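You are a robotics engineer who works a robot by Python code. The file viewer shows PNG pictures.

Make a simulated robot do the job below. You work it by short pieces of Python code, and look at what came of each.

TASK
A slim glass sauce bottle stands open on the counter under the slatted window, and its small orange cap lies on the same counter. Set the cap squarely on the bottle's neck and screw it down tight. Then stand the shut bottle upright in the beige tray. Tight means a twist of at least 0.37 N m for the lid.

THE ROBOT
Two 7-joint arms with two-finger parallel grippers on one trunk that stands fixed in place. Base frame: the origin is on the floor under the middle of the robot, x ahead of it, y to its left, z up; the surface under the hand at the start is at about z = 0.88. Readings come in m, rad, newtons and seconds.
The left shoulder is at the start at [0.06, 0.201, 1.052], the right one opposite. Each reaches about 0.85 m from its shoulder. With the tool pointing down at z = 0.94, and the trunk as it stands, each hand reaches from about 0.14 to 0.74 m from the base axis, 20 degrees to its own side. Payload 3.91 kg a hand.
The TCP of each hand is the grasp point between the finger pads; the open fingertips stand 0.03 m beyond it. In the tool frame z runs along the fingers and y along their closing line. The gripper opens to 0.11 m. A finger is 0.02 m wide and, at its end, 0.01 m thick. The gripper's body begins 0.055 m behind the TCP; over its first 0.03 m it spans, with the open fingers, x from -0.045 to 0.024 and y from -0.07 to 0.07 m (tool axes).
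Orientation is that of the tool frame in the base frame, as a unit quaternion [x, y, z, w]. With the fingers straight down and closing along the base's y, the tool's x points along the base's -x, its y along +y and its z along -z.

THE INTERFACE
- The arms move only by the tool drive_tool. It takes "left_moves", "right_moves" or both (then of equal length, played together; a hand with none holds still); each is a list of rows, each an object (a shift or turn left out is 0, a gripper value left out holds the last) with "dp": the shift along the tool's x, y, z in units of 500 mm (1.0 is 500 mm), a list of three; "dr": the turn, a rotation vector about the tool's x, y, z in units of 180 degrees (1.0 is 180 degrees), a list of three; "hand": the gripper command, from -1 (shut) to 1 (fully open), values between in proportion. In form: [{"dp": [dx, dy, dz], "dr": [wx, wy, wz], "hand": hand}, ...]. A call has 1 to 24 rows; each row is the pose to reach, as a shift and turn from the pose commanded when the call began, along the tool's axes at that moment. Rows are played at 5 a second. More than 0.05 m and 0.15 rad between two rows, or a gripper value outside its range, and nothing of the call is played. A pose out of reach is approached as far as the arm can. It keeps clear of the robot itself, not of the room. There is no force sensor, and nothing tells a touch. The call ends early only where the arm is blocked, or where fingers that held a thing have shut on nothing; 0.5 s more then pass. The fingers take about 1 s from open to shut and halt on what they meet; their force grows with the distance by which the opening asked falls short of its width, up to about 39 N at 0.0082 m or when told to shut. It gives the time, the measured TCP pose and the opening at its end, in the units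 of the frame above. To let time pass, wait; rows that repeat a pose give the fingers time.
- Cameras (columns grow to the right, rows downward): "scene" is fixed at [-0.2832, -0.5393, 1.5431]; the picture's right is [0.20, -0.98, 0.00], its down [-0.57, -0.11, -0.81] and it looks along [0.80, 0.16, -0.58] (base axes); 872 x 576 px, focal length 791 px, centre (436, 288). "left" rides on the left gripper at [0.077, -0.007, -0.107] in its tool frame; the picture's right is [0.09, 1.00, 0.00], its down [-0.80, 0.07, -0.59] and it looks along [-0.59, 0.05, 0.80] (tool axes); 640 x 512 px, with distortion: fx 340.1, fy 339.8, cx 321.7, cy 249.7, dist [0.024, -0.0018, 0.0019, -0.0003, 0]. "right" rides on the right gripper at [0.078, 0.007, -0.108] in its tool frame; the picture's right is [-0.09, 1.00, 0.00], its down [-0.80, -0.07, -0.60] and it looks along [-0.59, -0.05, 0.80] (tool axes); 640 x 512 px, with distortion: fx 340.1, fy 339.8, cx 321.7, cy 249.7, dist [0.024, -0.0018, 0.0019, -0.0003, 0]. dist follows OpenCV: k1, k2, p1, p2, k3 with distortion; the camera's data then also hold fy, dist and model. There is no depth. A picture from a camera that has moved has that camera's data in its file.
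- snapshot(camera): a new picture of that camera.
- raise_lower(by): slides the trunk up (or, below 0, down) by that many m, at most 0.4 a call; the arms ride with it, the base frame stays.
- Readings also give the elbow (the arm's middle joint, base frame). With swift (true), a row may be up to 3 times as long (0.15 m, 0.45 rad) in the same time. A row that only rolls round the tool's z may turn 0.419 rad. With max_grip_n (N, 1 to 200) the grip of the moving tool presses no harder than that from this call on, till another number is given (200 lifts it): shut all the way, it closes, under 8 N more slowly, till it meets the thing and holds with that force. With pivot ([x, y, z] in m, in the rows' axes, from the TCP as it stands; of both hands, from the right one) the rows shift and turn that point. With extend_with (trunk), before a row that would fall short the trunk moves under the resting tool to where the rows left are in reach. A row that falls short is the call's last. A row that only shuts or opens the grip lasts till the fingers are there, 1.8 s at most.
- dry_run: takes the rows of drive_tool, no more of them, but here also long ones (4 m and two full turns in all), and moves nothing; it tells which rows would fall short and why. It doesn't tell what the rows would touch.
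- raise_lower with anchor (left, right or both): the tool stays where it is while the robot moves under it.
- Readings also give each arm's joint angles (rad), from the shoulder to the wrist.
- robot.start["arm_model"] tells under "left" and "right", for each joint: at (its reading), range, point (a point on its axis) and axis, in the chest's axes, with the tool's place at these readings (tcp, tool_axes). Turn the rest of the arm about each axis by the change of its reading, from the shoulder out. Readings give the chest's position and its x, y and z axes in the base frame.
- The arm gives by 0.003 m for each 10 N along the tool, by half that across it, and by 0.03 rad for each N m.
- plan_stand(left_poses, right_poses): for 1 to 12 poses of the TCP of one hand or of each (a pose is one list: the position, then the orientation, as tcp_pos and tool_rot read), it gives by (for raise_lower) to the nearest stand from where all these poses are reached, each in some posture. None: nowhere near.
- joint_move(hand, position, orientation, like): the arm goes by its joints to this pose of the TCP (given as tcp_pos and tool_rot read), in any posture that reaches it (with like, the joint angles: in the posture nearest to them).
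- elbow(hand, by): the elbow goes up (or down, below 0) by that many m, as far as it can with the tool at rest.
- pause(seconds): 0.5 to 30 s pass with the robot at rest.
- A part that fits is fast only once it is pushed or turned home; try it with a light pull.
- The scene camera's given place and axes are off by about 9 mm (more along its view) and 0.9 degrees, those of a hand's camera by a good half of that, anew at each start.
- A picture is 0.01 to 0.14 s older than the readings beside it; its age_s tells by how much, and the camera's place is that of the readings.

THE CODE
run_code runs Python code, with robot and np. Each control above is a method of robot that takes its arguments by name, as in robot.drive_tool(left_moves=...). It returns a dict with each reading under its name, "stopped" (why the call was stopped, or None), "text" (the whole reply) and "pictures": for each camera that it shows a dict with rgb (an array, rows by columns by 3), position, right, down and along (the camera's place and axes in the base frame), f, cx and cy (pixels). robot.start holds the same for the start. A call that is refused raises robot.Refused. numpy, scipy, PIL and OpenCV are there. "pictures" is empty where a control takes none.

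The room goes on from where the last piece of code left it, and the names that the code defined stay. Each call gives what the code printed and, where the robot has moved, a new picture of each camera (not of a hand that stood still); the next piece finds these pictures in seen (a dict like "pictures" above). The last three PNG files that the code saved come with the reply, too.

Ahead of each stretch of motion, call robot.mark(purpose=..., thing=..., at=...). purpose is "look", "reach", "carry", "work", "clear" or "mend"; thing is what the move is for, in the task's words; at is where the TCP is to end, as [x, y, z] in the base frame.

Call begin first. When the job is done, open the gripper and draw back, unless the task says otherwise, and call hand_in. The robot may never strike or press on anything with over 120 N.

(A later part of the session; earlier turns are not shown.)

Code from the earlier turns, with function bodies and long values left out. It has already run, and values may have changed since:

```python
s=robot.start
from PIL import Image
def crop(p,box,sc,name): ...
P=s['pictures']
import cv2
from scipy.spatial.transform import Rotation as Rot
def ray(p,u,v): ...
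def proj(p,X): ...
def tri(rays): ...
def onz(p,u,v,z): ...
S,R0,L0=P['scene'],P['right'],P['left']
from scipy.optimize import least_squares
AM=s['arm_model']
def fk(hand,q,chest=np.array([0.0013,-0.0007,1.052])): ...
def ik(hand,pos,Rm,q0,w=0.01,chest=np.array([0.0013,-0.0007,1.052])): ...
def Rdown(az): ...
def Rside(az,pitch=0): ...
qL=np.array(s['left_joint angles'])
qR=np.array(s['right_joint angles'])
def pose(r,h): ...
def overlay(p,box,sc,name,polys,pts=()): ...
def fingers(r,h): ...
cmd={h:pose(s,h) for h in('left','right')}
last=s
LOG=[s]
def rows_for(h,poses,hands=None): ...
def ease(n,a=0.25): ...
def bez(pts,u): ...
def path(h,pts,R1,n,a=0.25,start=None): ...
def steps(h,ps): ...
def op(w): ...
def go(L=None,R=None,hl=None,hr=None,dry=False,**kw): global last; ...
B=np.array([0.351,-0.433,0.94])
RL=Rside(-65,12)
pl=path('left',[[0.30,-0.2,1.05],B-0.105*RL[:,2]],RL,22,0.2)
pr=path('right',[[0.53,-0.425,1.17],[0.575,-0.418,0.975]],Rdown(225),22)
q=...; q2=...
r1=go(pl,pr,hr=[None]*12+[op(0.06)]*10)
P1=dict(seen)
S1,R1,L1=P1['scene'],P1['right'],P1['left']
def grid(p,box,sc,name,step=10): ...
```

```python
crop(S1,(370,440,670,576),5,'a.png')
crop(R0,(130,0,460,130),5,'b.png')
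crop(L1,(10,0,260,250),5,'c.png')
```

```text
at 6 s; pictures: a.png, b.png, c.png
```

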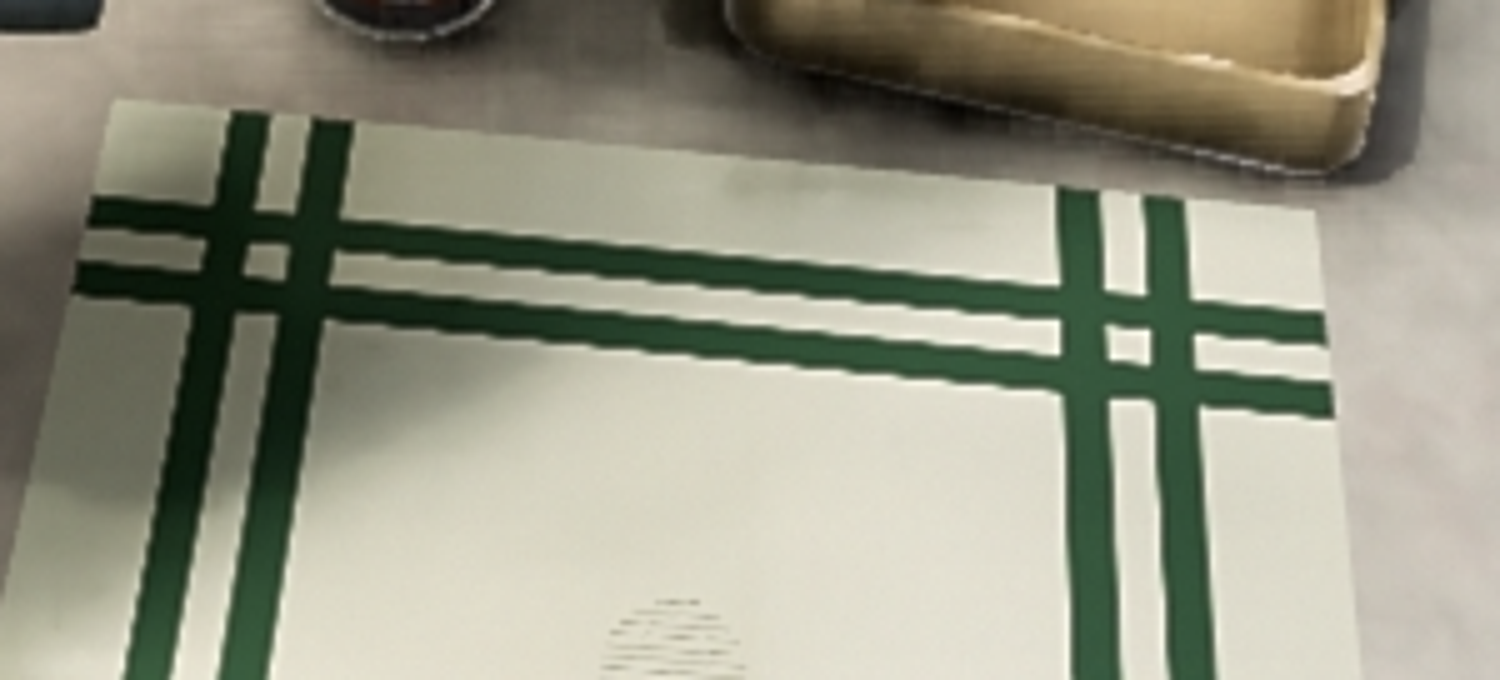

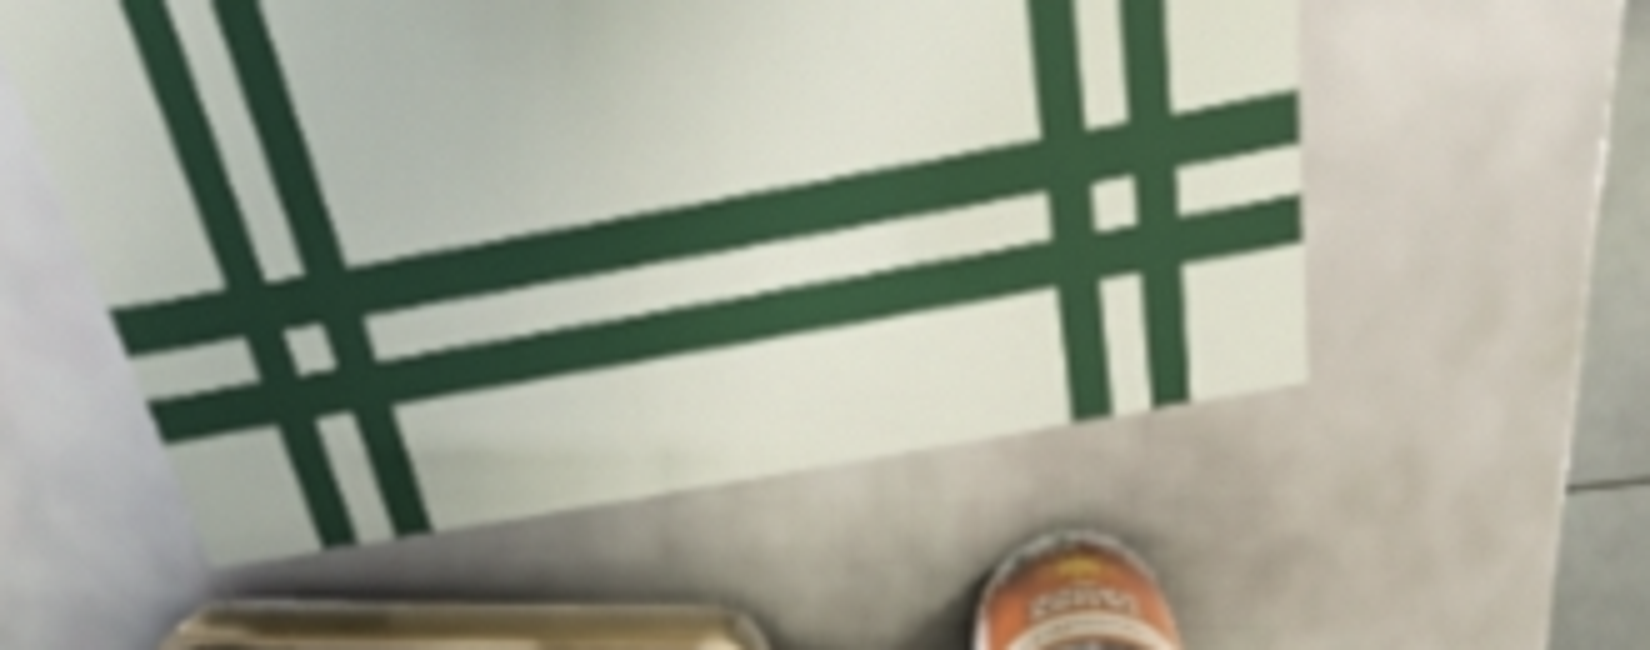

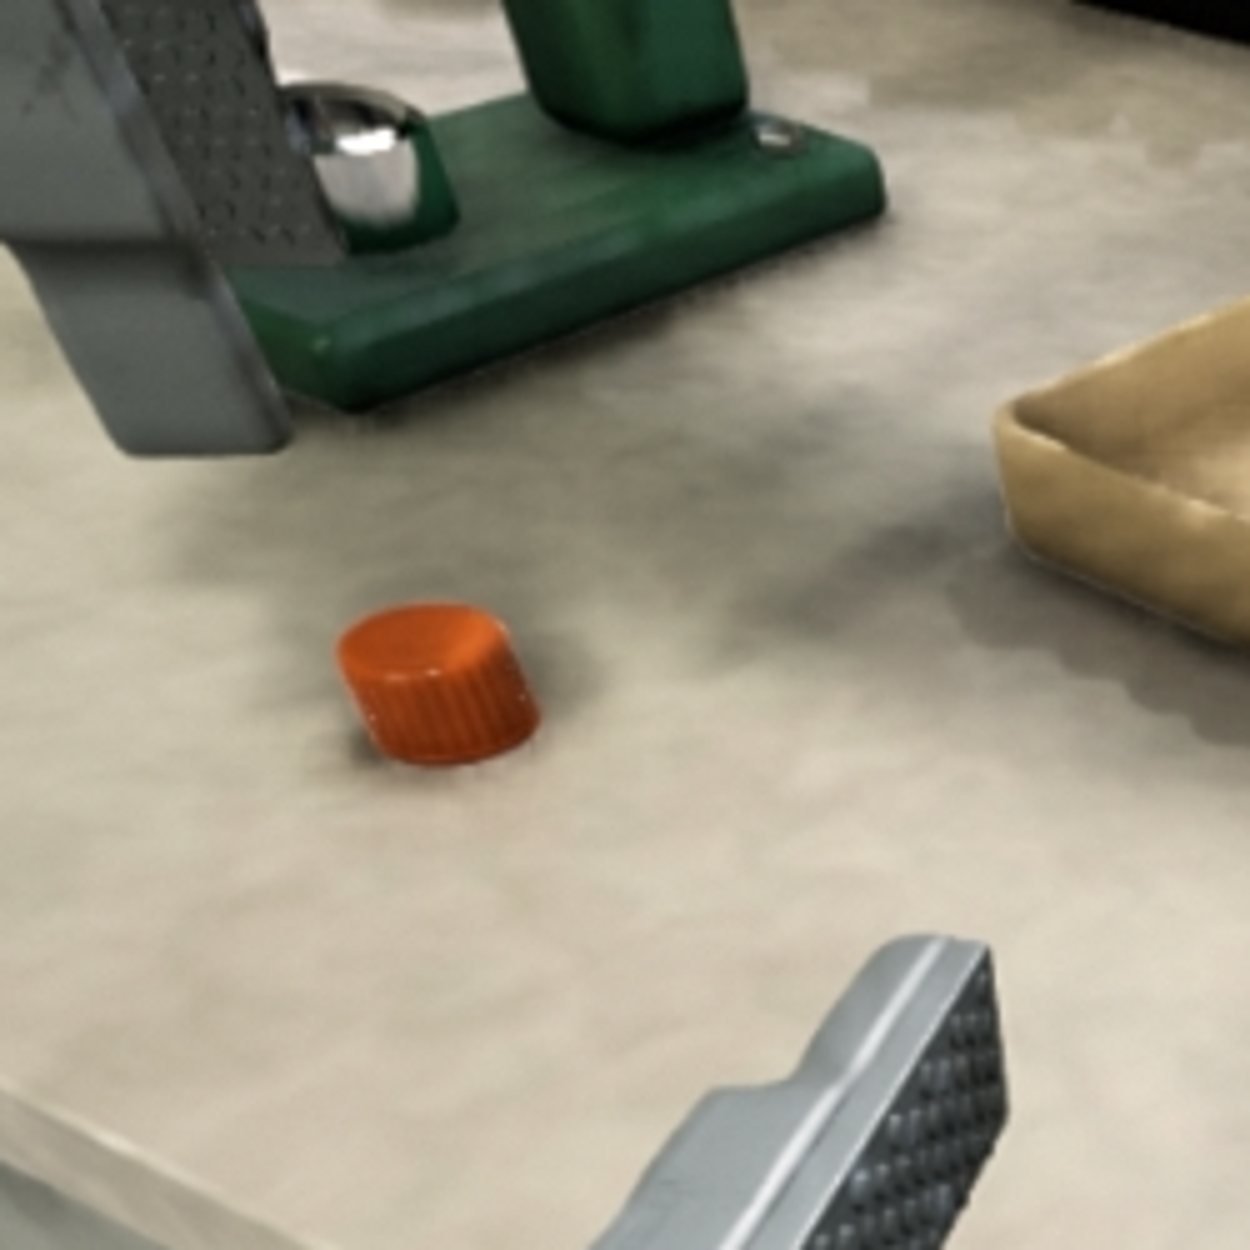

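```python
def Rc(p):
    M=np.stack([p['right'],p['down'],p['along']],1);U,_,V=np.linalg.svd(M);return U@V
CT={}
for h,off in(('left',[0.077,-0.007,-0.1073]),('right',[0.078,0.007,-0.108])):
    Rt=np.array(s['chest axes']).T@np.array(AM[h]['tool_axes']).T;U,_,V=np.linalg.svd(Rt);Rt=U@V
    CT[h]=(np.array(off),Rt.T@Rc(P[h]))
def toolpose(p,h):
    R=Rc(p)@CT[h][1].T;return p['position']-R@CT[h][0],R
def corr(p,c):
    R=Rc(p);q=dict(p);q['position']=p['position']+R@c[:3];R=R@Rot.from_rotvec(c[3:]).as_matrix()
    q['right'],q['down'],q['along']=R.T;return q
def c_(b,sc): return lambda x,y:(b[0]+x/sc,b[1]+y/sc)
def capcontour(p,box,sc=8):
    im=np.array(Image.fromarray(p['rgb']).crop(box).resize(((box[2]-box[0])*sc,(box[3]-box[1])*sc),Image.BICUBIC)).astype(float)
    f=(im[...,0]-im[...,2])/(im[...,0]+5)
    m=(f>0.45).astype(np.uint8);cs,_=cv2.findContours(m,cv2.RETR_EXTERNAL,cv2.CHAIN_APPROX_NONE)
    c=max(cs,key=len)[:,0];return (c+.5)/sc+np.array(box[:2])
ang=np.linspace(0,2*np.pi,16,endpoint=False);DIRS=np.stack([np.cos(ang),np.sin(ang)],1)
th=np.linspace(0,2*np.pi,73)
def circ(c,r): return np.array(c)+r*np.stack([np.cos(th),np.sin(th),0*th],1)
def cappts(c,r,h): return np.vstack([circ(c,r),circ(np.array(c)+[0,0,h-0.001],r),circ(np.array(c)+[0,0,h],r-0.001)])
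V={'S':('scene',S),'R0':('right',R0),'R1':('right',R1),'L0':('left',L0),'L1':('left',L1)}
capobs={k:(capcontour(V[k][1],b)@DIRS.T).max(0) for k,b in dict(R0=(345,250,380,285),R1=(285,115,360,195),L0=(45,165,85,205),L1=(70,112,128,162)).items()}
a=c_((370,440),5);b=c_((130,0),5);c=c_((340,110),4)
flat=[{'S':a(113,98),'R0':b(1308,382),'L1':c(33,737)},{'S':a(1316,211),'L1':c(327,66)},
{'S':a(266,261),'R0':b(1114,204),'L1':c(310,655)},{'S':a(1129,345),'R0':b(310,350),'L1':c(447,175)},
{'S':a(1061,394),'R0':b(345,270),'L1':c(494,217)},{'S':a(1334,418),'R0':b(108,311),'L1':c(517,117)}]
free=[{'S':(400+311/6,280+161/6),'R0':(300+336/6,90+627/6)},{'S':(636.5,269),'L1':(10+777/5,133/5)},{'S':(290+778/5,220+1038/5),'R0':(300+273/6,90+141/6)}]
fo=[] # view, toolview, hand, opening, sx, sy, uv
a=c_((90,170),3)
for sx,sy,uv in[(1,-1,a(324,105)),(-1,-1,a(359,208)),(1,1,a(1071,47)),(-1,1,a(1056,157))]: fo.append(('R0','R0',.11,sx,sy,uv))
a=c_((200,110),6)
for sx,sy,uv in[(1,-1,a(312,547)),(-1,-1,a(360,755)),(1,1,a(1146,483)),(-1,1,a(1133,705))]: fo.append(('R1','R1',.0602,sx,sy,uv))
for sx,sy,uv in[(1,-1,(208,188.6)),(-1,-1,(212,222.4)),(1,1,(440,209.5)),(-1,1,(428,241.25))]: fo.append(('L1','L1',.11,sx,sy,uv))
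fo.append(('L1','R1',.0602,1,-1,(79.2,52.8)))
a=c_((370,110),5)
for sx,sy,uv in[(1,1,a(183,662)),(-1,1,a(207,607)),(1,-1,a(820,728))]: fo.append(('S','R0',.11,sx,sy,uv))
a=c_((290,220),5)
for sx,sy,uv in[(1,-1,a(408,678)),(-1,-1,a(398,741)),(1,1,a(505,1031))]: fo.append(('S','L1',.11,sx,sy,uv))
for sx,sy,uv in[(-1,-1,a(953,220)),(1,-1,a(992,250)),(1,1,a(804,327))]: fo.append(('S','R1',.0602,sx,sy,uv))
bedge=[('S',a(698,830)),('S',a(700,1050)),('S',a(916,830)),('S',a(910,1050)),('R0',(300+146/6,90+260/6)),('R0',(300+414/6,90+270/6)),('L1',(294.8,130)),('L1',(293,210)),('L1',(367,130)),('L1',(352,210))]
def unpack(x):
    return dict(C={'scene':x[0:6],'right':x[6:12],'left':x[12:18]},zc=x[18],cap=x[19:21],cr=x[21],ch=x[22],fw=x[23],fz=x[24],br=x[25],fy=x[26],flat=x[27:27+2*len(flat)].reshape(-1,2),free=x[27+2*len(flat):].reshape(-1,3))
extra=[]
def res(x,show=False):
    u=unpack(x);W={k:corr(p,u['C'][h]) for k,(h,p) in V.items()};o={}
    o['prior']=np.r_[x[0:3]/.008,x[3:6]/.012,x[6:9]/.004,x[9:12]/.007,x[12:15]/.004,x[15:18]/.007,(u['fw']-.0095)/.001,(u['fz']-.03)/.0007,u['fy']/.0003]
    o['cap']=np.concatenate([((proj(W[k],cappts([*u['cap'],u['zc']],u['cr'],u['ch']))@DIRS.T).max(0)-v)/1.0 for k,v in capobs.items()])
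    o['flat']=np.concatenate([(proj(W[k],[*X,u['zc']+.0007])[0]-uv)/.5 for X,d in zip(u['flat'],flat) for k,uv in d.items()])
    o['free']=np.concatenate([(proj(W[k],X)[0]-uv)/.6 for X,d in zip(u['free'],free) for k,uv in d.items()])
    l=[]
    for k,tv,w,sx,sy,uv in fo:
        t,R=toolpose(V[tv][1],V[tv][0]);l.append((proj(W[k],t+R@[sx*u['fw'],sy*(w/2+u['fy']),u['fz']])[0]-uv)/.7)
    o['fing']=np.concatenate(l);l=[]
    for k,uv in bedge:
        oo,d=ray(W[k],*uv);n=np.cross(d,[0,0,1]);n/=np.linalg.norm(n);l.append((abs(n@(u['free'][0]-oo))-u['br'])/.001)
    o['bed']=np.array(l)
    for i,f in enumerate(extra): o['x%d'%i]=f(u,W)
    if show:
        for k,v in o.items(): print(k,np.round(v,1))
    return np.concatenate(list(o.values()))
def solve(show=True):
    global U_,W
    x0=np.r_[np.zeros(18),.88,.575,-.418,.0135,.016,.0095,.03,.024,0,np.concatenate([onz(V[list(d)[0]][1],*d[list(d)[0]],.88)[:2] for d in flat]),np.concatenate([tri([ray(V[k][1],*uv) for k,uv in d.items()])[0] for d in free])]
    r=least_squares(res,x0,x_scale=0.001);res(r.x,show);U_=unpack(r.x);print(U_)
    sd=unpack(np.sqrt(np.diag(np.linalg.inv(r.jac.T@r.jac))));print('sd',sd['zc'],sd['cap'],sd['free'][0])
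    W={k:corr(p,U_['C'][h]) for k,(h,p) in V.items()}
solve()
for h,p in(('left',L1),('right',R1)):
    t,R=toolpose(p,h);print(t,t-cmd[h][0],Rot.from_matrix(R@cmd[h][1].T).as_rotvec())
```

```text
prior [ 0.3 -0.4  0.5 -0.3  0.6  0.2 -0.1 -0.7  0.1 -0.6  0.3 -0.3 -0.1 -0.3
 -3.4  0.6 -0.1 -1.7  0.  -0.8  2.2]
cap [-0.   0.  -0.1 -0.2 -0.   0.1  0.4  0.   0.1  0.7  0.9  1.   0.7  0.3
  0.2 -0.  -0.2 -0.2 -0.5 -0.3 -0.1 -0.2  0.4  0.5 -0.9 -0.9 -0.8  0.7
  1.   0.4  0.1 -0.2  0.6  0.5  0.6  0.6  0.8  0.3 -0.1 -0.4 -0.1 -0.2
 -0.3 -0.2  0.1  0.1  0.3  0.5 -0.2 -0.3 -0.5 -0.4 -0.7 -0.7 -0.9  0.2
  0.5  0.4  0.2 -0.   0.  -0.5 -0.  -0.1]
flat [-0.3 -0.2 -0.4 -0.2 -0.1 -0.   0.1 -0.3  0.2  0.2 -0.1 -0.6 -0.   0.7
  0.8  0.2 -0.   0.   0.1  0.5  0.5  0.1  0.6 -0.4  0.7 -0.4  0.2 -0.1
  0.3  0.7  0.1  0.6 -0.2  0.8]
free [ 1.3  0.   0.  -0.   0.1  0.5 -0.2 -0.3  0.4  0.   0.4 -0.1]
fing [-0.7  0.3 -0.3  0.5  1.2  0.3  0.5  0.8  0.1 -0.1  0.4  0.2 -1.3 -0.2
 -0.2 -1.1  1.1 -0.2  0.7  0.4 -1.6 -0.3 -0.1 -0.2 -2.4 -0.  -0.5  0.
 -0.6 -0.3 -0.4  0.8  0.6 -0.3 -0.5  0.3  1.  -0.3 -0.8 -0.4  0.3  0.6
 -0.2  0. ]
bed [-0.2 -0.5  0.3  1.   0.7  0.9 -0.2 -0.7 -1.1 -0.1]
{'C': {'scene': array([ 0.0025, -0.003 ,  0.004 , -0.0036,  0.0075,  0.002 ]), 'right': array([-0.0005, -0.0028,  0.0002, -0.0042,  0.0019, -0.0019]), 'left': array([-0.0006, -0.0014, -0.0137,  0.0045, -0.0007, -0.0119])}, 'zc': np.float64(0.8809184851427364), 'cap': array([ 0.5702, -0.4202]), 'cr': np.float64(0.013497528080096154), 'ch': np.float64(0.017161865831779907), 'fw': np.float64(0.009523087358602335), 'fz': np.float64(0.029471083296314395), 'br': np.float64(0.023556482137204852), 'fy': np.float64(0.0006550715185006204), 'flat': array([[ 0.3   , -0.3814],
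       [ 0.3189, -0.6415],
       [ 0.2625, -0.4237],
       [ 0.2751, -0.6033],
       [ 0.2602, -0.5903],
       [ 0.2642, -0.6448]]), 'free': array([[ 0.3491, -0.4372,  1.064 ],
       [ 0.6958, -0.6456,  0.9053],
       [ 0.3265, -0.436 ,  0.9154]])}
sd 0.0003851296757530185 [0.0003 0.0002] [0.0005 0.0003 0.0009]
[ 0.3064 -0.3393  0.9637] [-0.0012  0.0006  0.0019] [ 0.0043 -0.0039 -0.0008]
[ 0.5739 -0.4168  0.9777] [-0.0011  0.0012  0.0027] [ 0.0042 -0.0062  0.0002]
at 6 s; pictures: none, as the robot has not moved
```

```python
cmd['left']=toolpose(L1,'left');cmd['right']=toolpose(R1,'right')
B=np.array([0.3491,-0.4372,0.94]);G=np.array([0.5702,-0.4202,0.9142])
pl=path('left',[B-0.05*RL[:,2],B],RL,8)
pr=path('right',[G+[0,0,.03],G],Rdown(225),8)
robot.mark(purpose='reach',thing='orange cap (right hand) and sauce bottle (left hand)',at=G.tolist())
r2=go(pl,pr,hl=[None]*3+[op(.075)]*5,hr=[None]*3+[op(.045)]*5)
```

```text
time: 8.0
left_tcp_pos: [0.3495, -0.4356, 0.9396]
left_tool_rot: [0.655, -0.416, 0.531, 0.341]
left_opening: 0.0752
left_joint angles: [-0.428, 1.847, 1.175, 1.379, 0.091, -0.738, 1.497]
left_elbow: [0.3564, 0.0443, 1.0121]
right_tcp_pos: [0.5677, -0.4207, 0.9145]
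right_tool_rot: [-0.383, 0.924, -0.002, -0.003]
right_opening: 0.045
right_joint angles: [0.49, 0.813, 0.295, 1.094, -0.599, 1.211, -0.876]
right_elbow: [0.2768, -0.3916, 1.2316]
left joints allow a turn about the tool's z of: [4.363, -1.745]
right joints allow a turn about the tool's z of: [4.538, -2.269]
trunk travel left (down, up): [-0.496, 0.094]
chest position: [0.0022, -0.0019, 1.0521]
chest axes: [[1.0, 0.0, -0.0022], [0.0, 1.0, 0.0018], [0.0022, -0.0018, 1.0]]
stopped None []
left err [ 0.0004  0.0016 -0.0004] [-0.0059  0.0027 -0.0012]
right err [-0.0025 -0.0005  0.0003] [-0.006   0.004   0.0005]
at 8 s; pictures: scene, right, left
```

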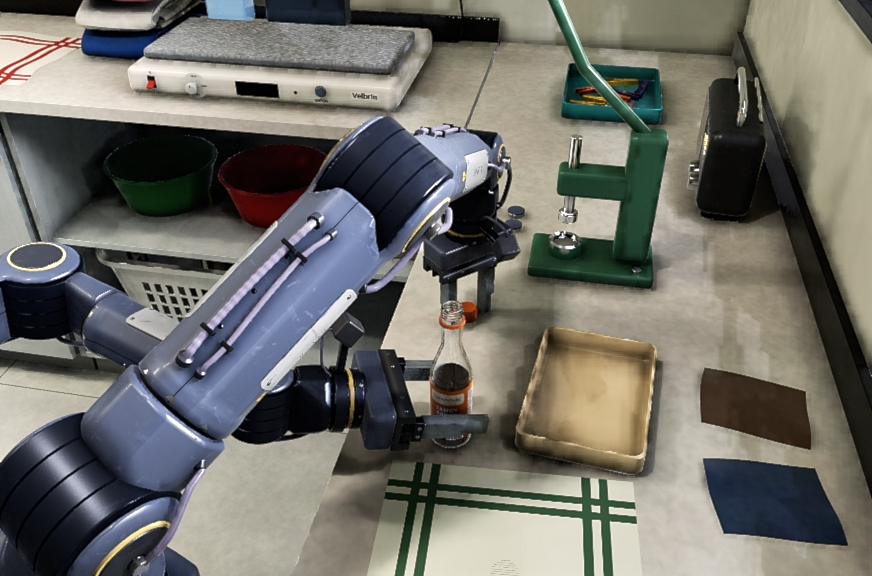

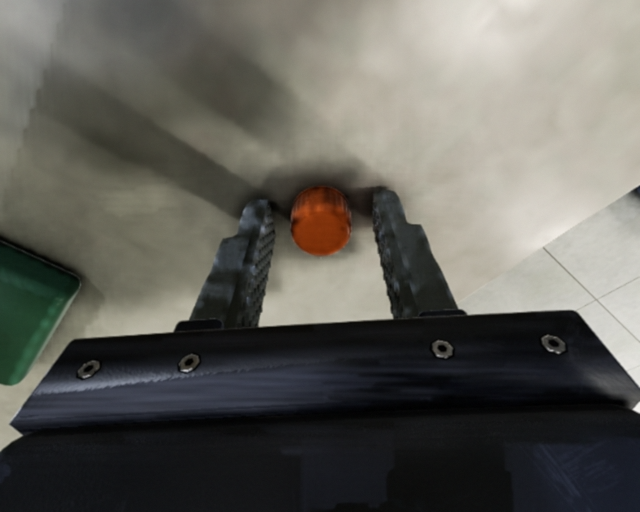

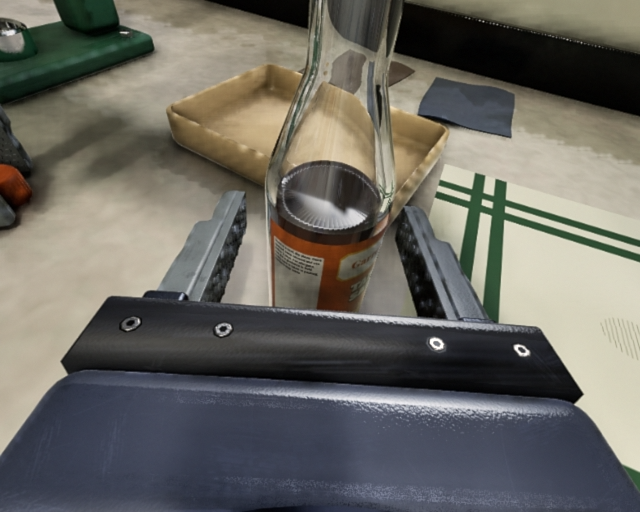

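```python
P2=dict(seen);S2,R2,L2=P2['scene'],P2['right'],P2['left']
def state(PP):
    for h in('left','right'):
        if h in PP:
            t,R=toolpose(PP[h],h);print(h,t,'err',t-cmd[h][0],Rot.from_matrix(R@cmd[h][1].T).as_rotvec(),'age',PP[h].get('age_s'))
state(P2)
sn=robot.snapshot(camera='right');print(sn.keys());state(sn['pictures'])
cc=lambda p,h:corr(p,U_['C'][h])
def fing2(p,h,w):
    t,R=toolpose(p,h);return fingers({h+'_tcp_pos':t,h+'_tool_rot':Rot.from_matrix(R).as_quat(),h+'_opening':w},h)
cp=[*U_['cap'],U_['zc']]
overlay(cc(R2,'right'),(230,160,420,280),7,'a.png',[circ(cp,.0135),circ(np.array(cp)+[0,0,.0165],.0133)]+fing2(R2,'right',.045))
M=U_['free'][0]
overlay(cc(L2,'left'),(200,0,460,330),4,'b.png',[circ([M[0],M[1],z],.0236) for z in(.94,.97)]+[circ([M[0],M[1],1.02],.01)]+fing2(L2,'left',.0752))
```

```text
left [ 0.3487 -0.438   0.9391] err [-0.0004 -0.0008 -0.0009] [-0.0047  0.004  -0.001 ] age 0.04
right [ 0.5688 -0.4204  0.9144] err [-0.0014 -0.0002  0.0002] [-0.0044  0.0036  0.0004] age 0.033
dict_keys(['stopped', 'text', 'taken', 'pictures'])
right [ 0.5688 -0.4204  0.9144] err [-0.0014 -0.0002  0.0002] [-0.0044  0.0036  0.0004] age 0.033
at 8 s; pictures: a.png, b.png
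```

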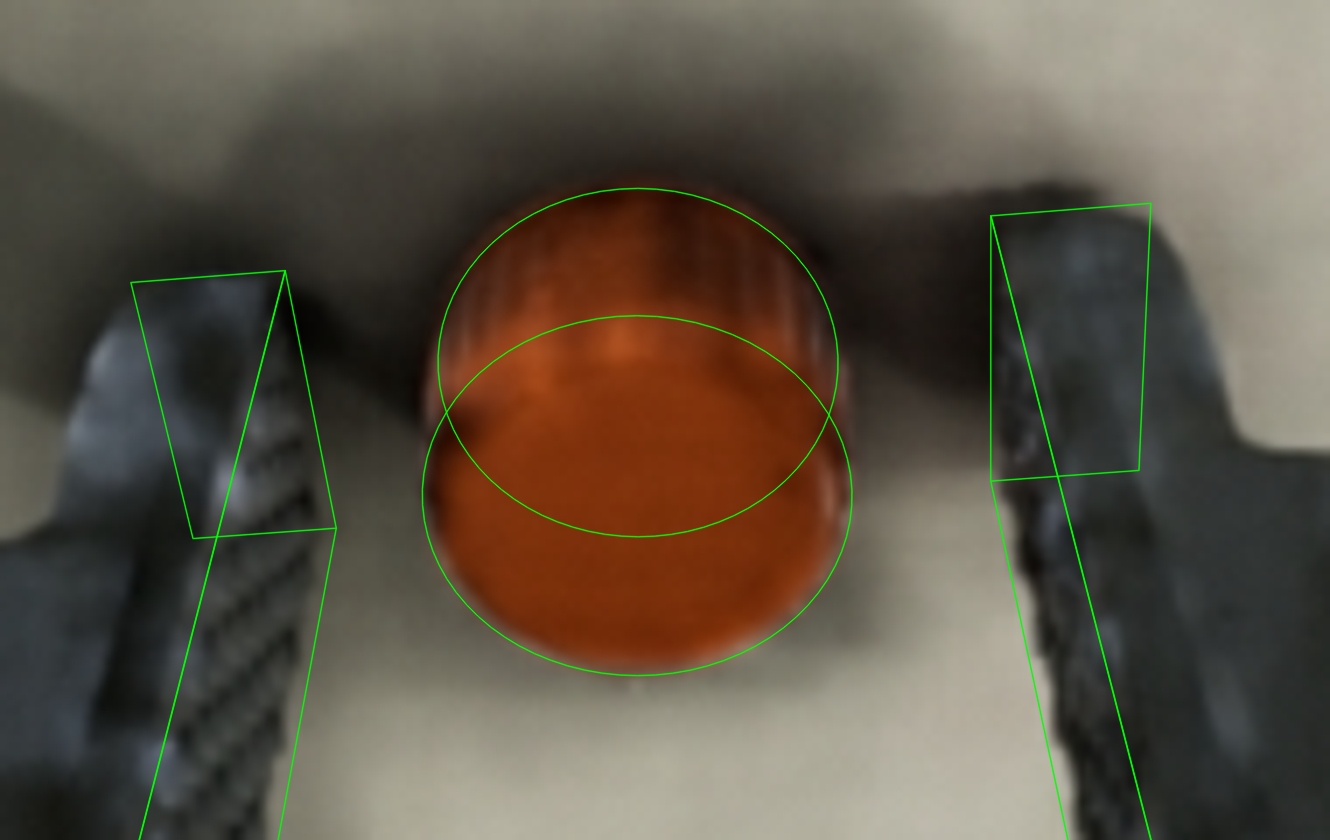

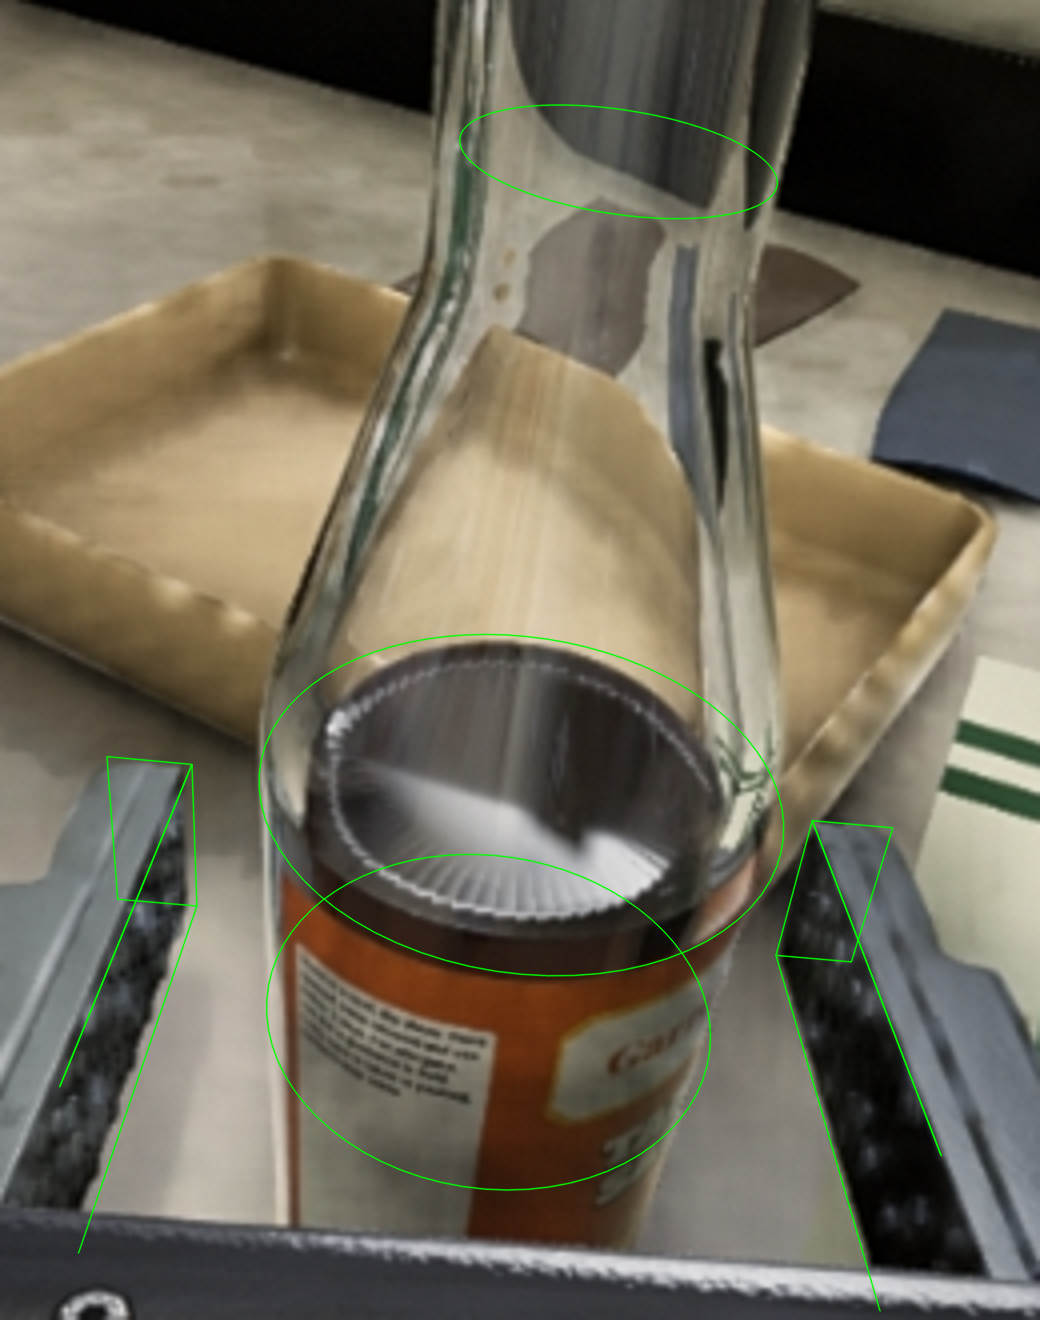

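```python
def rebias(h,p,k=1.0):
    t,R=toolpose(p,h);t0,R0_=cmd[h]
    cmd[h]=(t0+k*(t-t0),Rot.from_rotvec(k*Rot.from_matrix(R@R0_.T).as_rotvec()).as_matrix()@R0_)
rebias('left',L2,.6);rebias('right',R2,.6)
robot.mark(purpose='reach',thing='orange cap (right hand) and sauce bottle (left hand)',at=G.tolist())
r3=go([(B,RL)]*2,[(G,Rdown(225))]*2,hl=[-1,-1],hr=[-1,-1])
```

```text
time: 9.4
left_tcp_pos: [0.3495, -0.4356, 0.9391]
left_tool_rot: [0.656, -0.416, 0.531, 0.338]
left_opening: 0.0452
left_joint angles: [-0.428, 1.841, 1.173, 1.377, 0.101, -0.738, 1.492]
left_elbow: [0.3571, 0.0431, 1.0148]
right_tcp_pos: [0.5703, -0.4201, 0.914]
right_tool_rot: [-0.383, 0.924, 0.0, -0.002]
right_opening: 0.0263
right_joint angles: [0.49, 0.817, 0.297, 1.086, -0.595, 1.215, -0.88]
right_elbow: [0.2773, -0.3912, 1.2333]
left joints allow a turn about the tool's z of: [4.363, -1.745]
right joints allow a turn about the tool's z of: [4.538, -2.269]
trunk travel left (down, up): [-0.496, 0.094]
chest position: [0.0023, -0.002, 1.0521]
chest axes: [[1.0, 0.0, -0.0023], [0.0, 1.0, 0.0019], [0.0023, -0.0019, 1.0]]
stopped None []
left err [ 0.0004  0.0016 -0.0009] [-0.0013  0.0012  0.0028]
right err [ 0.0001  0.0001 -0.0002] [-0.0015  0.0037  0.0005]
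at 9 s; pictures: scene, right, left
```

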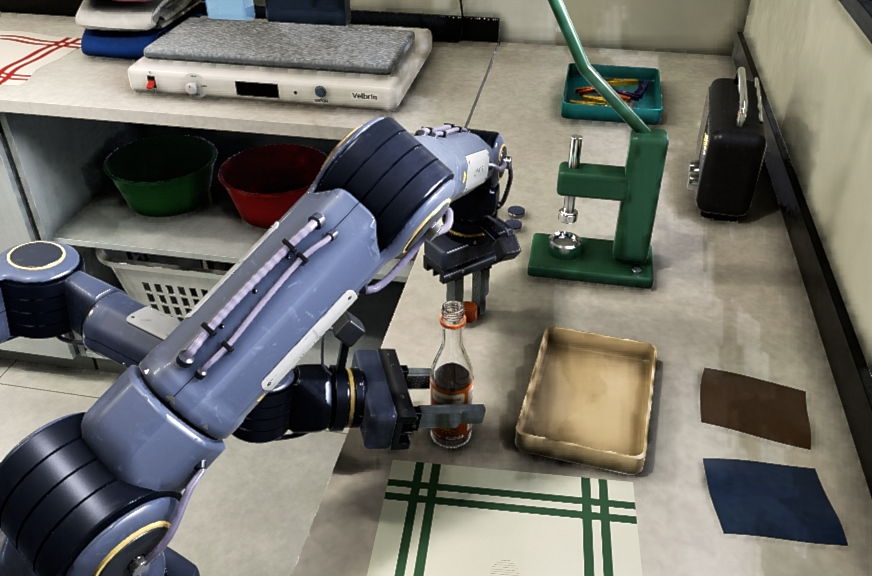

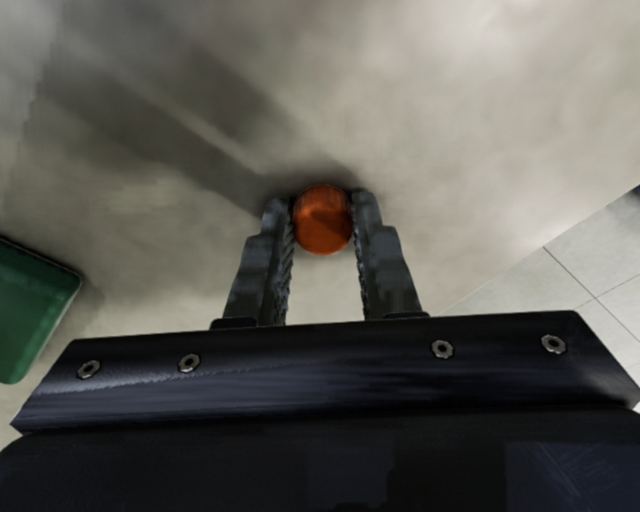

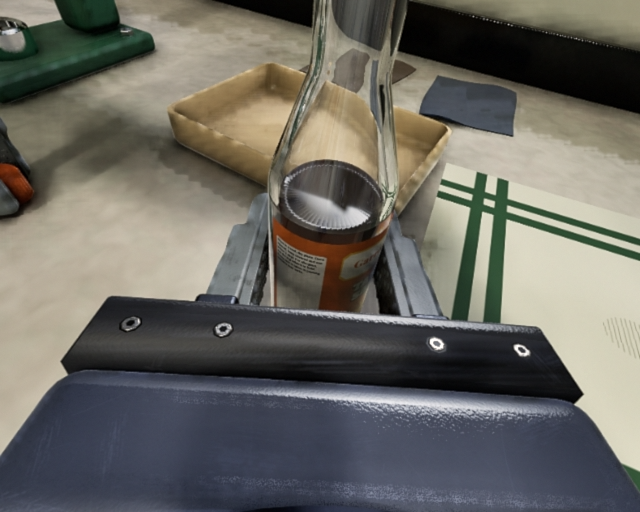

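```python
P3=dict(seen);state(P3)
H=np.array([0.3487,-0.4376,1.127])
pr=path('right',[[0.57,-0.42,1.12],[0.42,-0.432,1.175],H],Rdown(315),16)
print(np.array([p for p,_ in pr]));go(None,pr,dry=True)
robot.mark(purpose='carry',thing='orange cap',at=H.tolist())
r4=go(None,pr)
```

```text
left [ 0.3494 -0.4372  0.939 ] err [ 0.0003 -0.     -0.001 ] [-0.0012  0.0029 -0.0014] age 0.021
right [ 0.5689 -0.419   0.9147] err [-0.0013  0.0012  0.0005] [-0.0004  0.0019  0.0022] age 0.015
[[ 0.5701 -0.4202  0.9206]
 [ 0.5694 -0.4202  0.9391]
 [ 0.5664 -0.4205  0.9681]
 [ 0.5587 -0.421   1.0048]
 [ 0.5455 -0.422   1.041 ]
 [ 0.5285 -0.4234  1.0715]
 [ 0.5085 -0.425   1.0964]
 [ 0.4861 -0.4267  1.1158]
 [ 0.4623 -0.4286  1.1299]
 [ 0.4378 -0.4306  1.1389]
 [ 0.4134 -0.4325  1.1429]
 [ 0.3899 -0.4344  1.1422]
 [ 0.3706 -0.4359  1.1377]
 [ 0.358  -0.4369  1.1325]
 [ 0.351  -0.4374  1.1285]
 [ 0.3487 -0.4376  1.127 ]]
[(np.float64(0.038588222500850713), 0.13089969389957481)]
every row is in reach
time: 13.1
left_tcp_pos: [0.3493, -0.4356, 0.9391]
left_tool_rot: [0.656, -0.417, 0.53, 0.339]
left_opening: 0.0452
left_joint angles: [-0.428, 1.84, 1.173, 1.375, 0.103, -0.737, 1.492]
left_elbow: [0.3571, 0.0431, 1.0148]
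right_tcp_pos: [0.3504, -0.4388, 1.1261]
right_tool_rot: [0.924, -0.382, -0.001, 0.002]
right_opening: 0.0263
right_joint angles: [0.904, 0.0, 0.499, 1.548, -0.326, 1.456, -2.749]
right_elbow: [0.061, -0.3175, 1.3697]
right joints allow a turn about the tool's z of: [5.76, -0.175]
trunk travel left (down, up): [-0.496, 0.094]
chest position: [0.0008, -0.0017, 1.0515]
chest axes: [[1.0, 0.0, -0.0015], [0.0, 1.0, 0.0018], [0.0015, -0.0018, 1.0]]
stopped None []
right err [ 0.0017 -0.0012 -0.0009] [-0.0029  0.0034  0.0014]
at 13 s; pictures: scene, right
```

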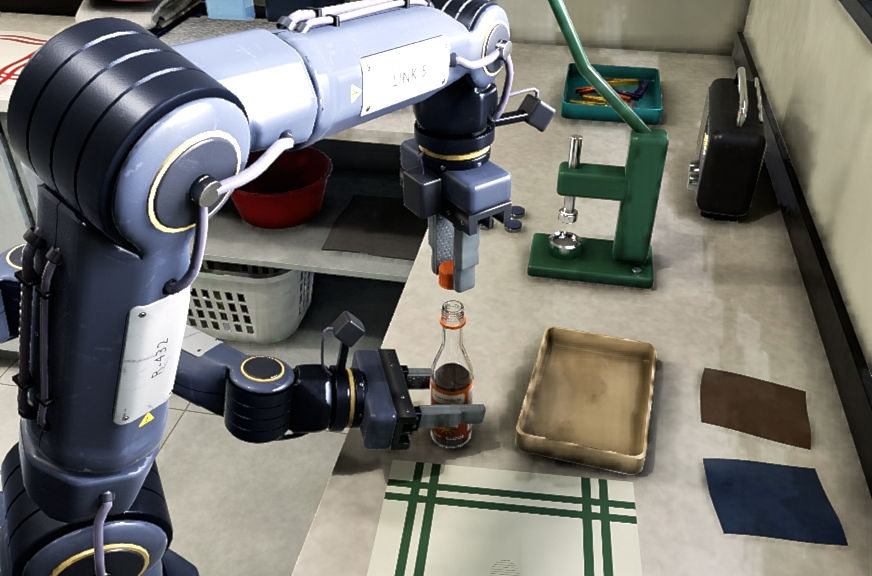

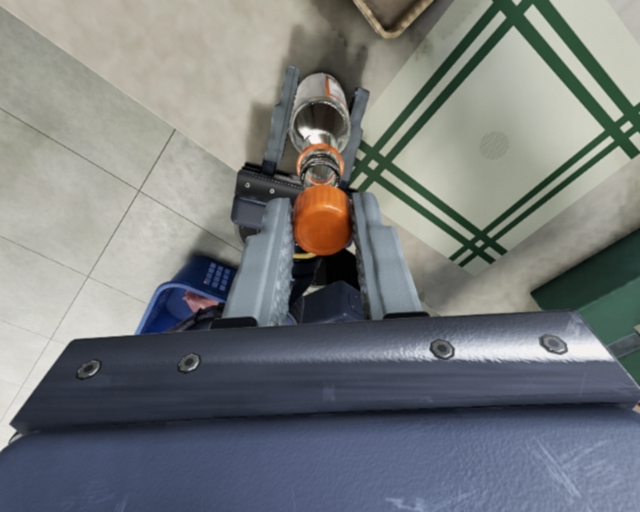

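```python
P4=dict(seen);state(P4);S4,R4=P4['scene'],P4['right']
def capin(p,off=(0,0,0.0335)):
    t,R=toolpose(p,'right');o=np.array(off)
    return [circ(o,.0135)@R.T+t,circ(o-[0,0,.0165],.0133)@R.T+t]
neck=lambda M:[circ(M,.0107),circ(M-[0,0,.0165],.0135)]
overlay(cc(R4,'right'),(270,130,380,270),9,'a.png',capin(R4)+neck(M))
overlay(cc(S4,'scene'),(420,245,490,340),13,'b.png',capin(R4)+neck(M)+fing2(R4,'right',.0263))
crop(R4,(280,130,400,210),10,'c.png')
```

```text
left [ 0.3493 -0.4373  0.939 ] err [ 0.0002 -0.0001 -0.001 ] [-0.0016  0.003  -0.0016] age 0.034
right [ 0.3474 -0.438   1.1295] err [-0.0013 -0.0004  0.0025] [-0.0014  0.0009  0.0028] age 0.027
at 13 s; pictures: a.png, b.png, c.png
```

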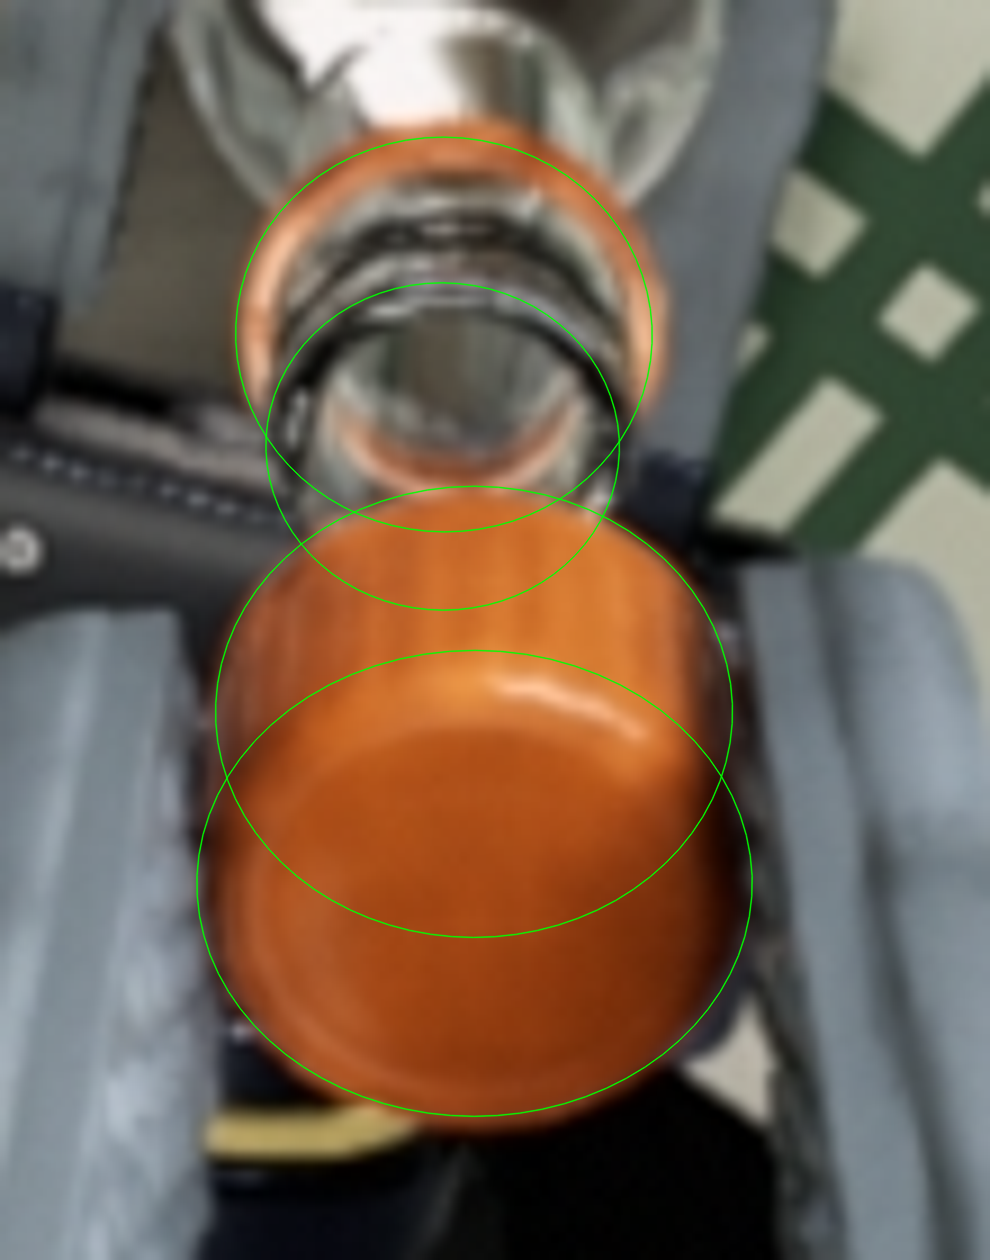

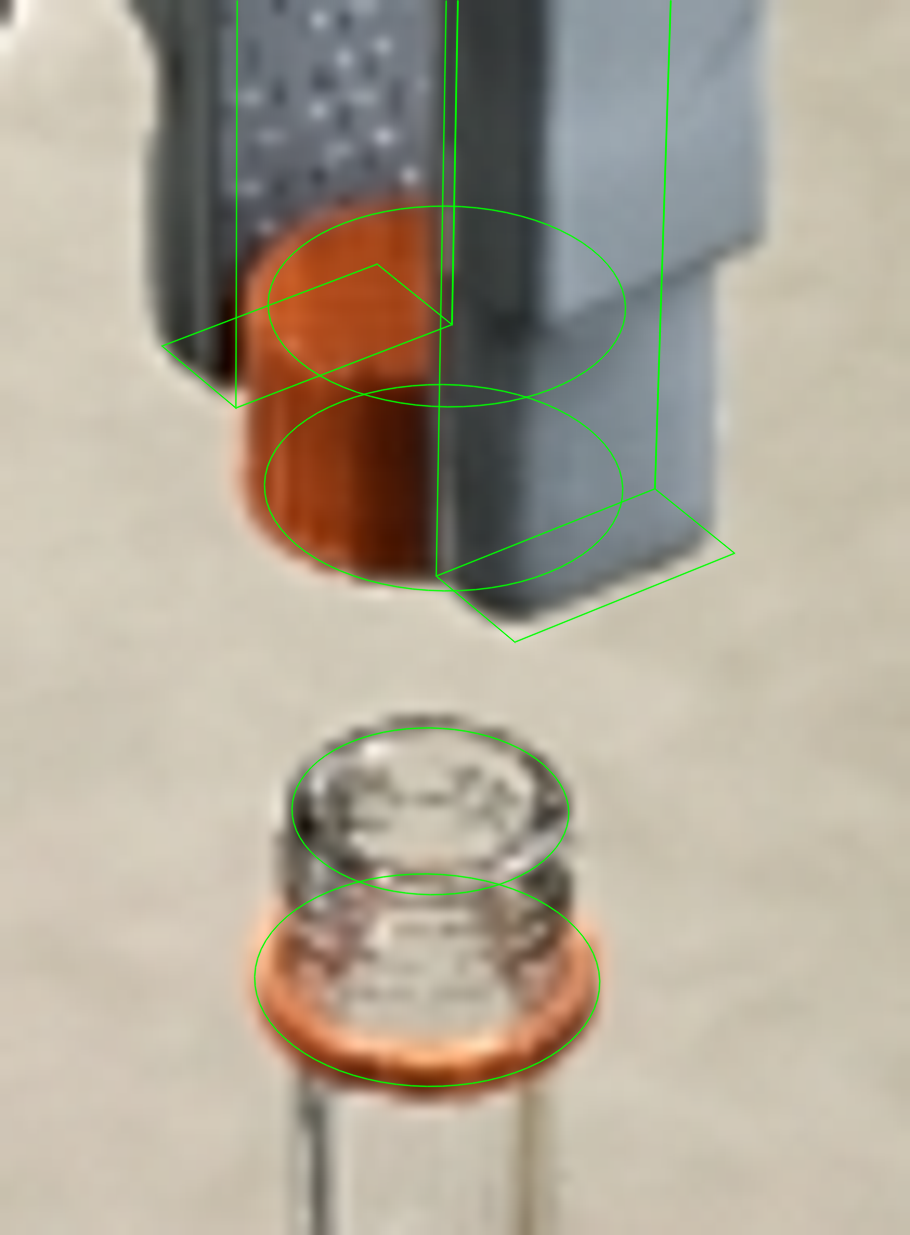

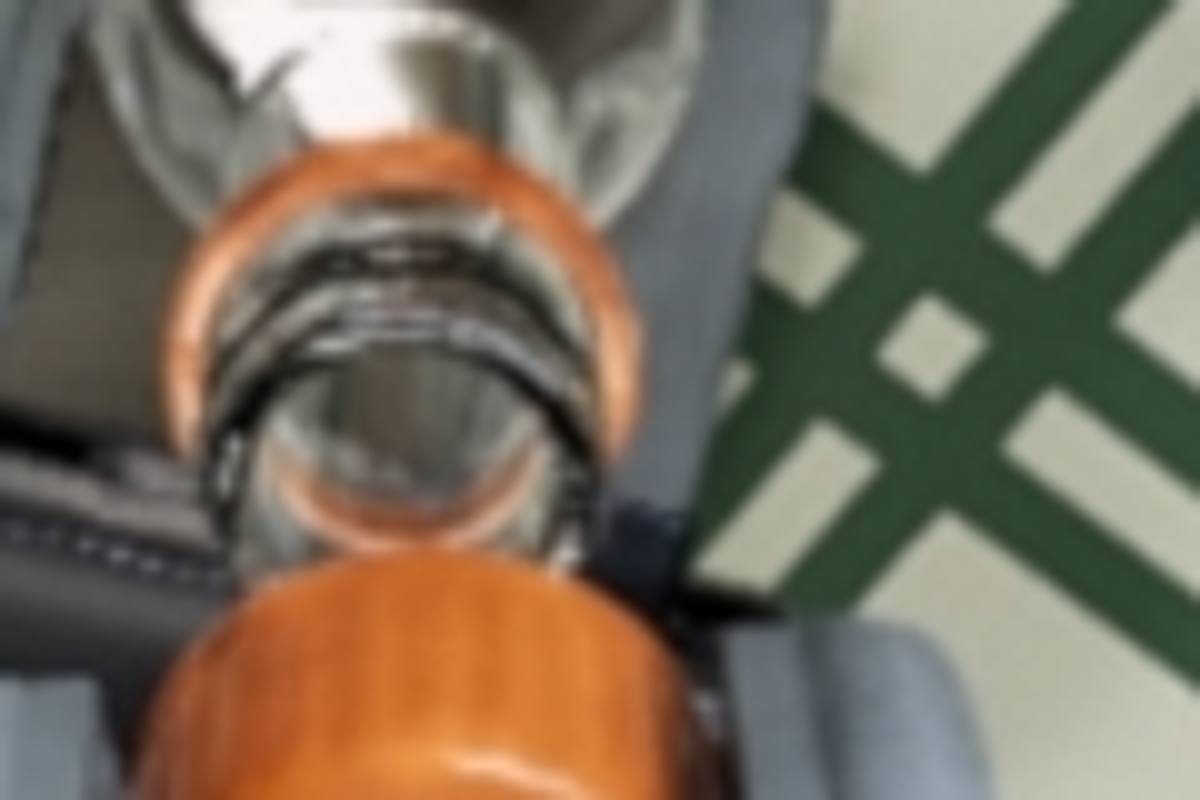

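```python
rebias('right',R4,1.0)
H2=np.array([0.3487,-0.4381,1.0995])
robot.mark(purpose='carry',thing='orange cap',at=H2.tolist())
r5=go(None,path('right',[H2],Rdown(315),4))
```

```text
time: 14.1
left_tcp_pos: [0.3493, -0.4356, 0.9391]
left_tool_rot: [0.656, -0.417, 0.53, 0.339]
left_opening: 0.0452
left_joint angles: [-0.428, 1.84, 1.173, 1.375, 0.103, -0.737, 1.492]
left_elbow: [0.3569, 0.0446, 1.0133]
right_tcp_pos: [0.3503, -0.4384, 1.0963]
right_tool_rot: [0.924, -0.382, -0.002, 0.001]
right_opening: 0.0263
right_joint angles: [0.908, 0.021, 0.483, 1.62, -0.339, 1.365, -2.735]
right_elbow: [0.0654, -0.3211, 1.3662]
right joints allow a turn about the tool's z of: [5.585, -0.175]
trunk travel left (down, up): [-0.496, 0.094]
chest position: [0.0009, -0.0017, 1.0515]
chest axes: [[1.0, 0.0, -0.0016], [0.0, 1.0, 0.0018], [0.0016, -0.0018, 1.0]]
stopped None []
right err [ 0.0016 -0.0003 -0.0032] [-0.0003  0.0045  0.0014]
at 14 s; pictures: scene, right
```

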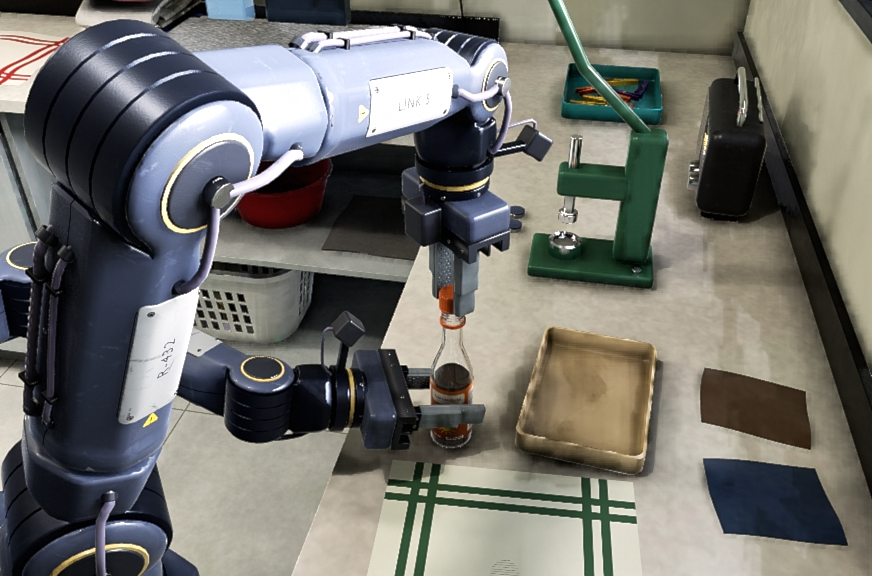

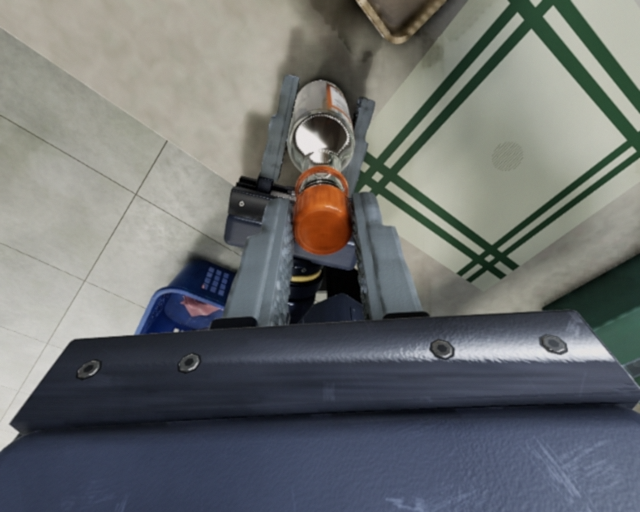

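```python
P5=dict(seen);state(P5);S5,R5=P5['scene'],P5['right']
overlay(cc(R5,'right'),(270,130,380,270),9,'a.png',capin(R5)+neck(M))
overlay(cc(S5,'scene'),(420,260,490,340),13,'b.png',capin(R5)+neck(M))
```

```text
left [ 0.3493 -0.4373  0.939 ] err [ 0.0002 -0.0001 -0.001 ] [-0.0014  0.0032 -0.0016] age 0.016
right [ 0.3486 -0.4384  1.097 ] err [-0.0001 -0.0003 -0.0025] [-0.003   0.0027  0.003 ] age 0.043
at 14 s; pictures: a.png, b.png
```

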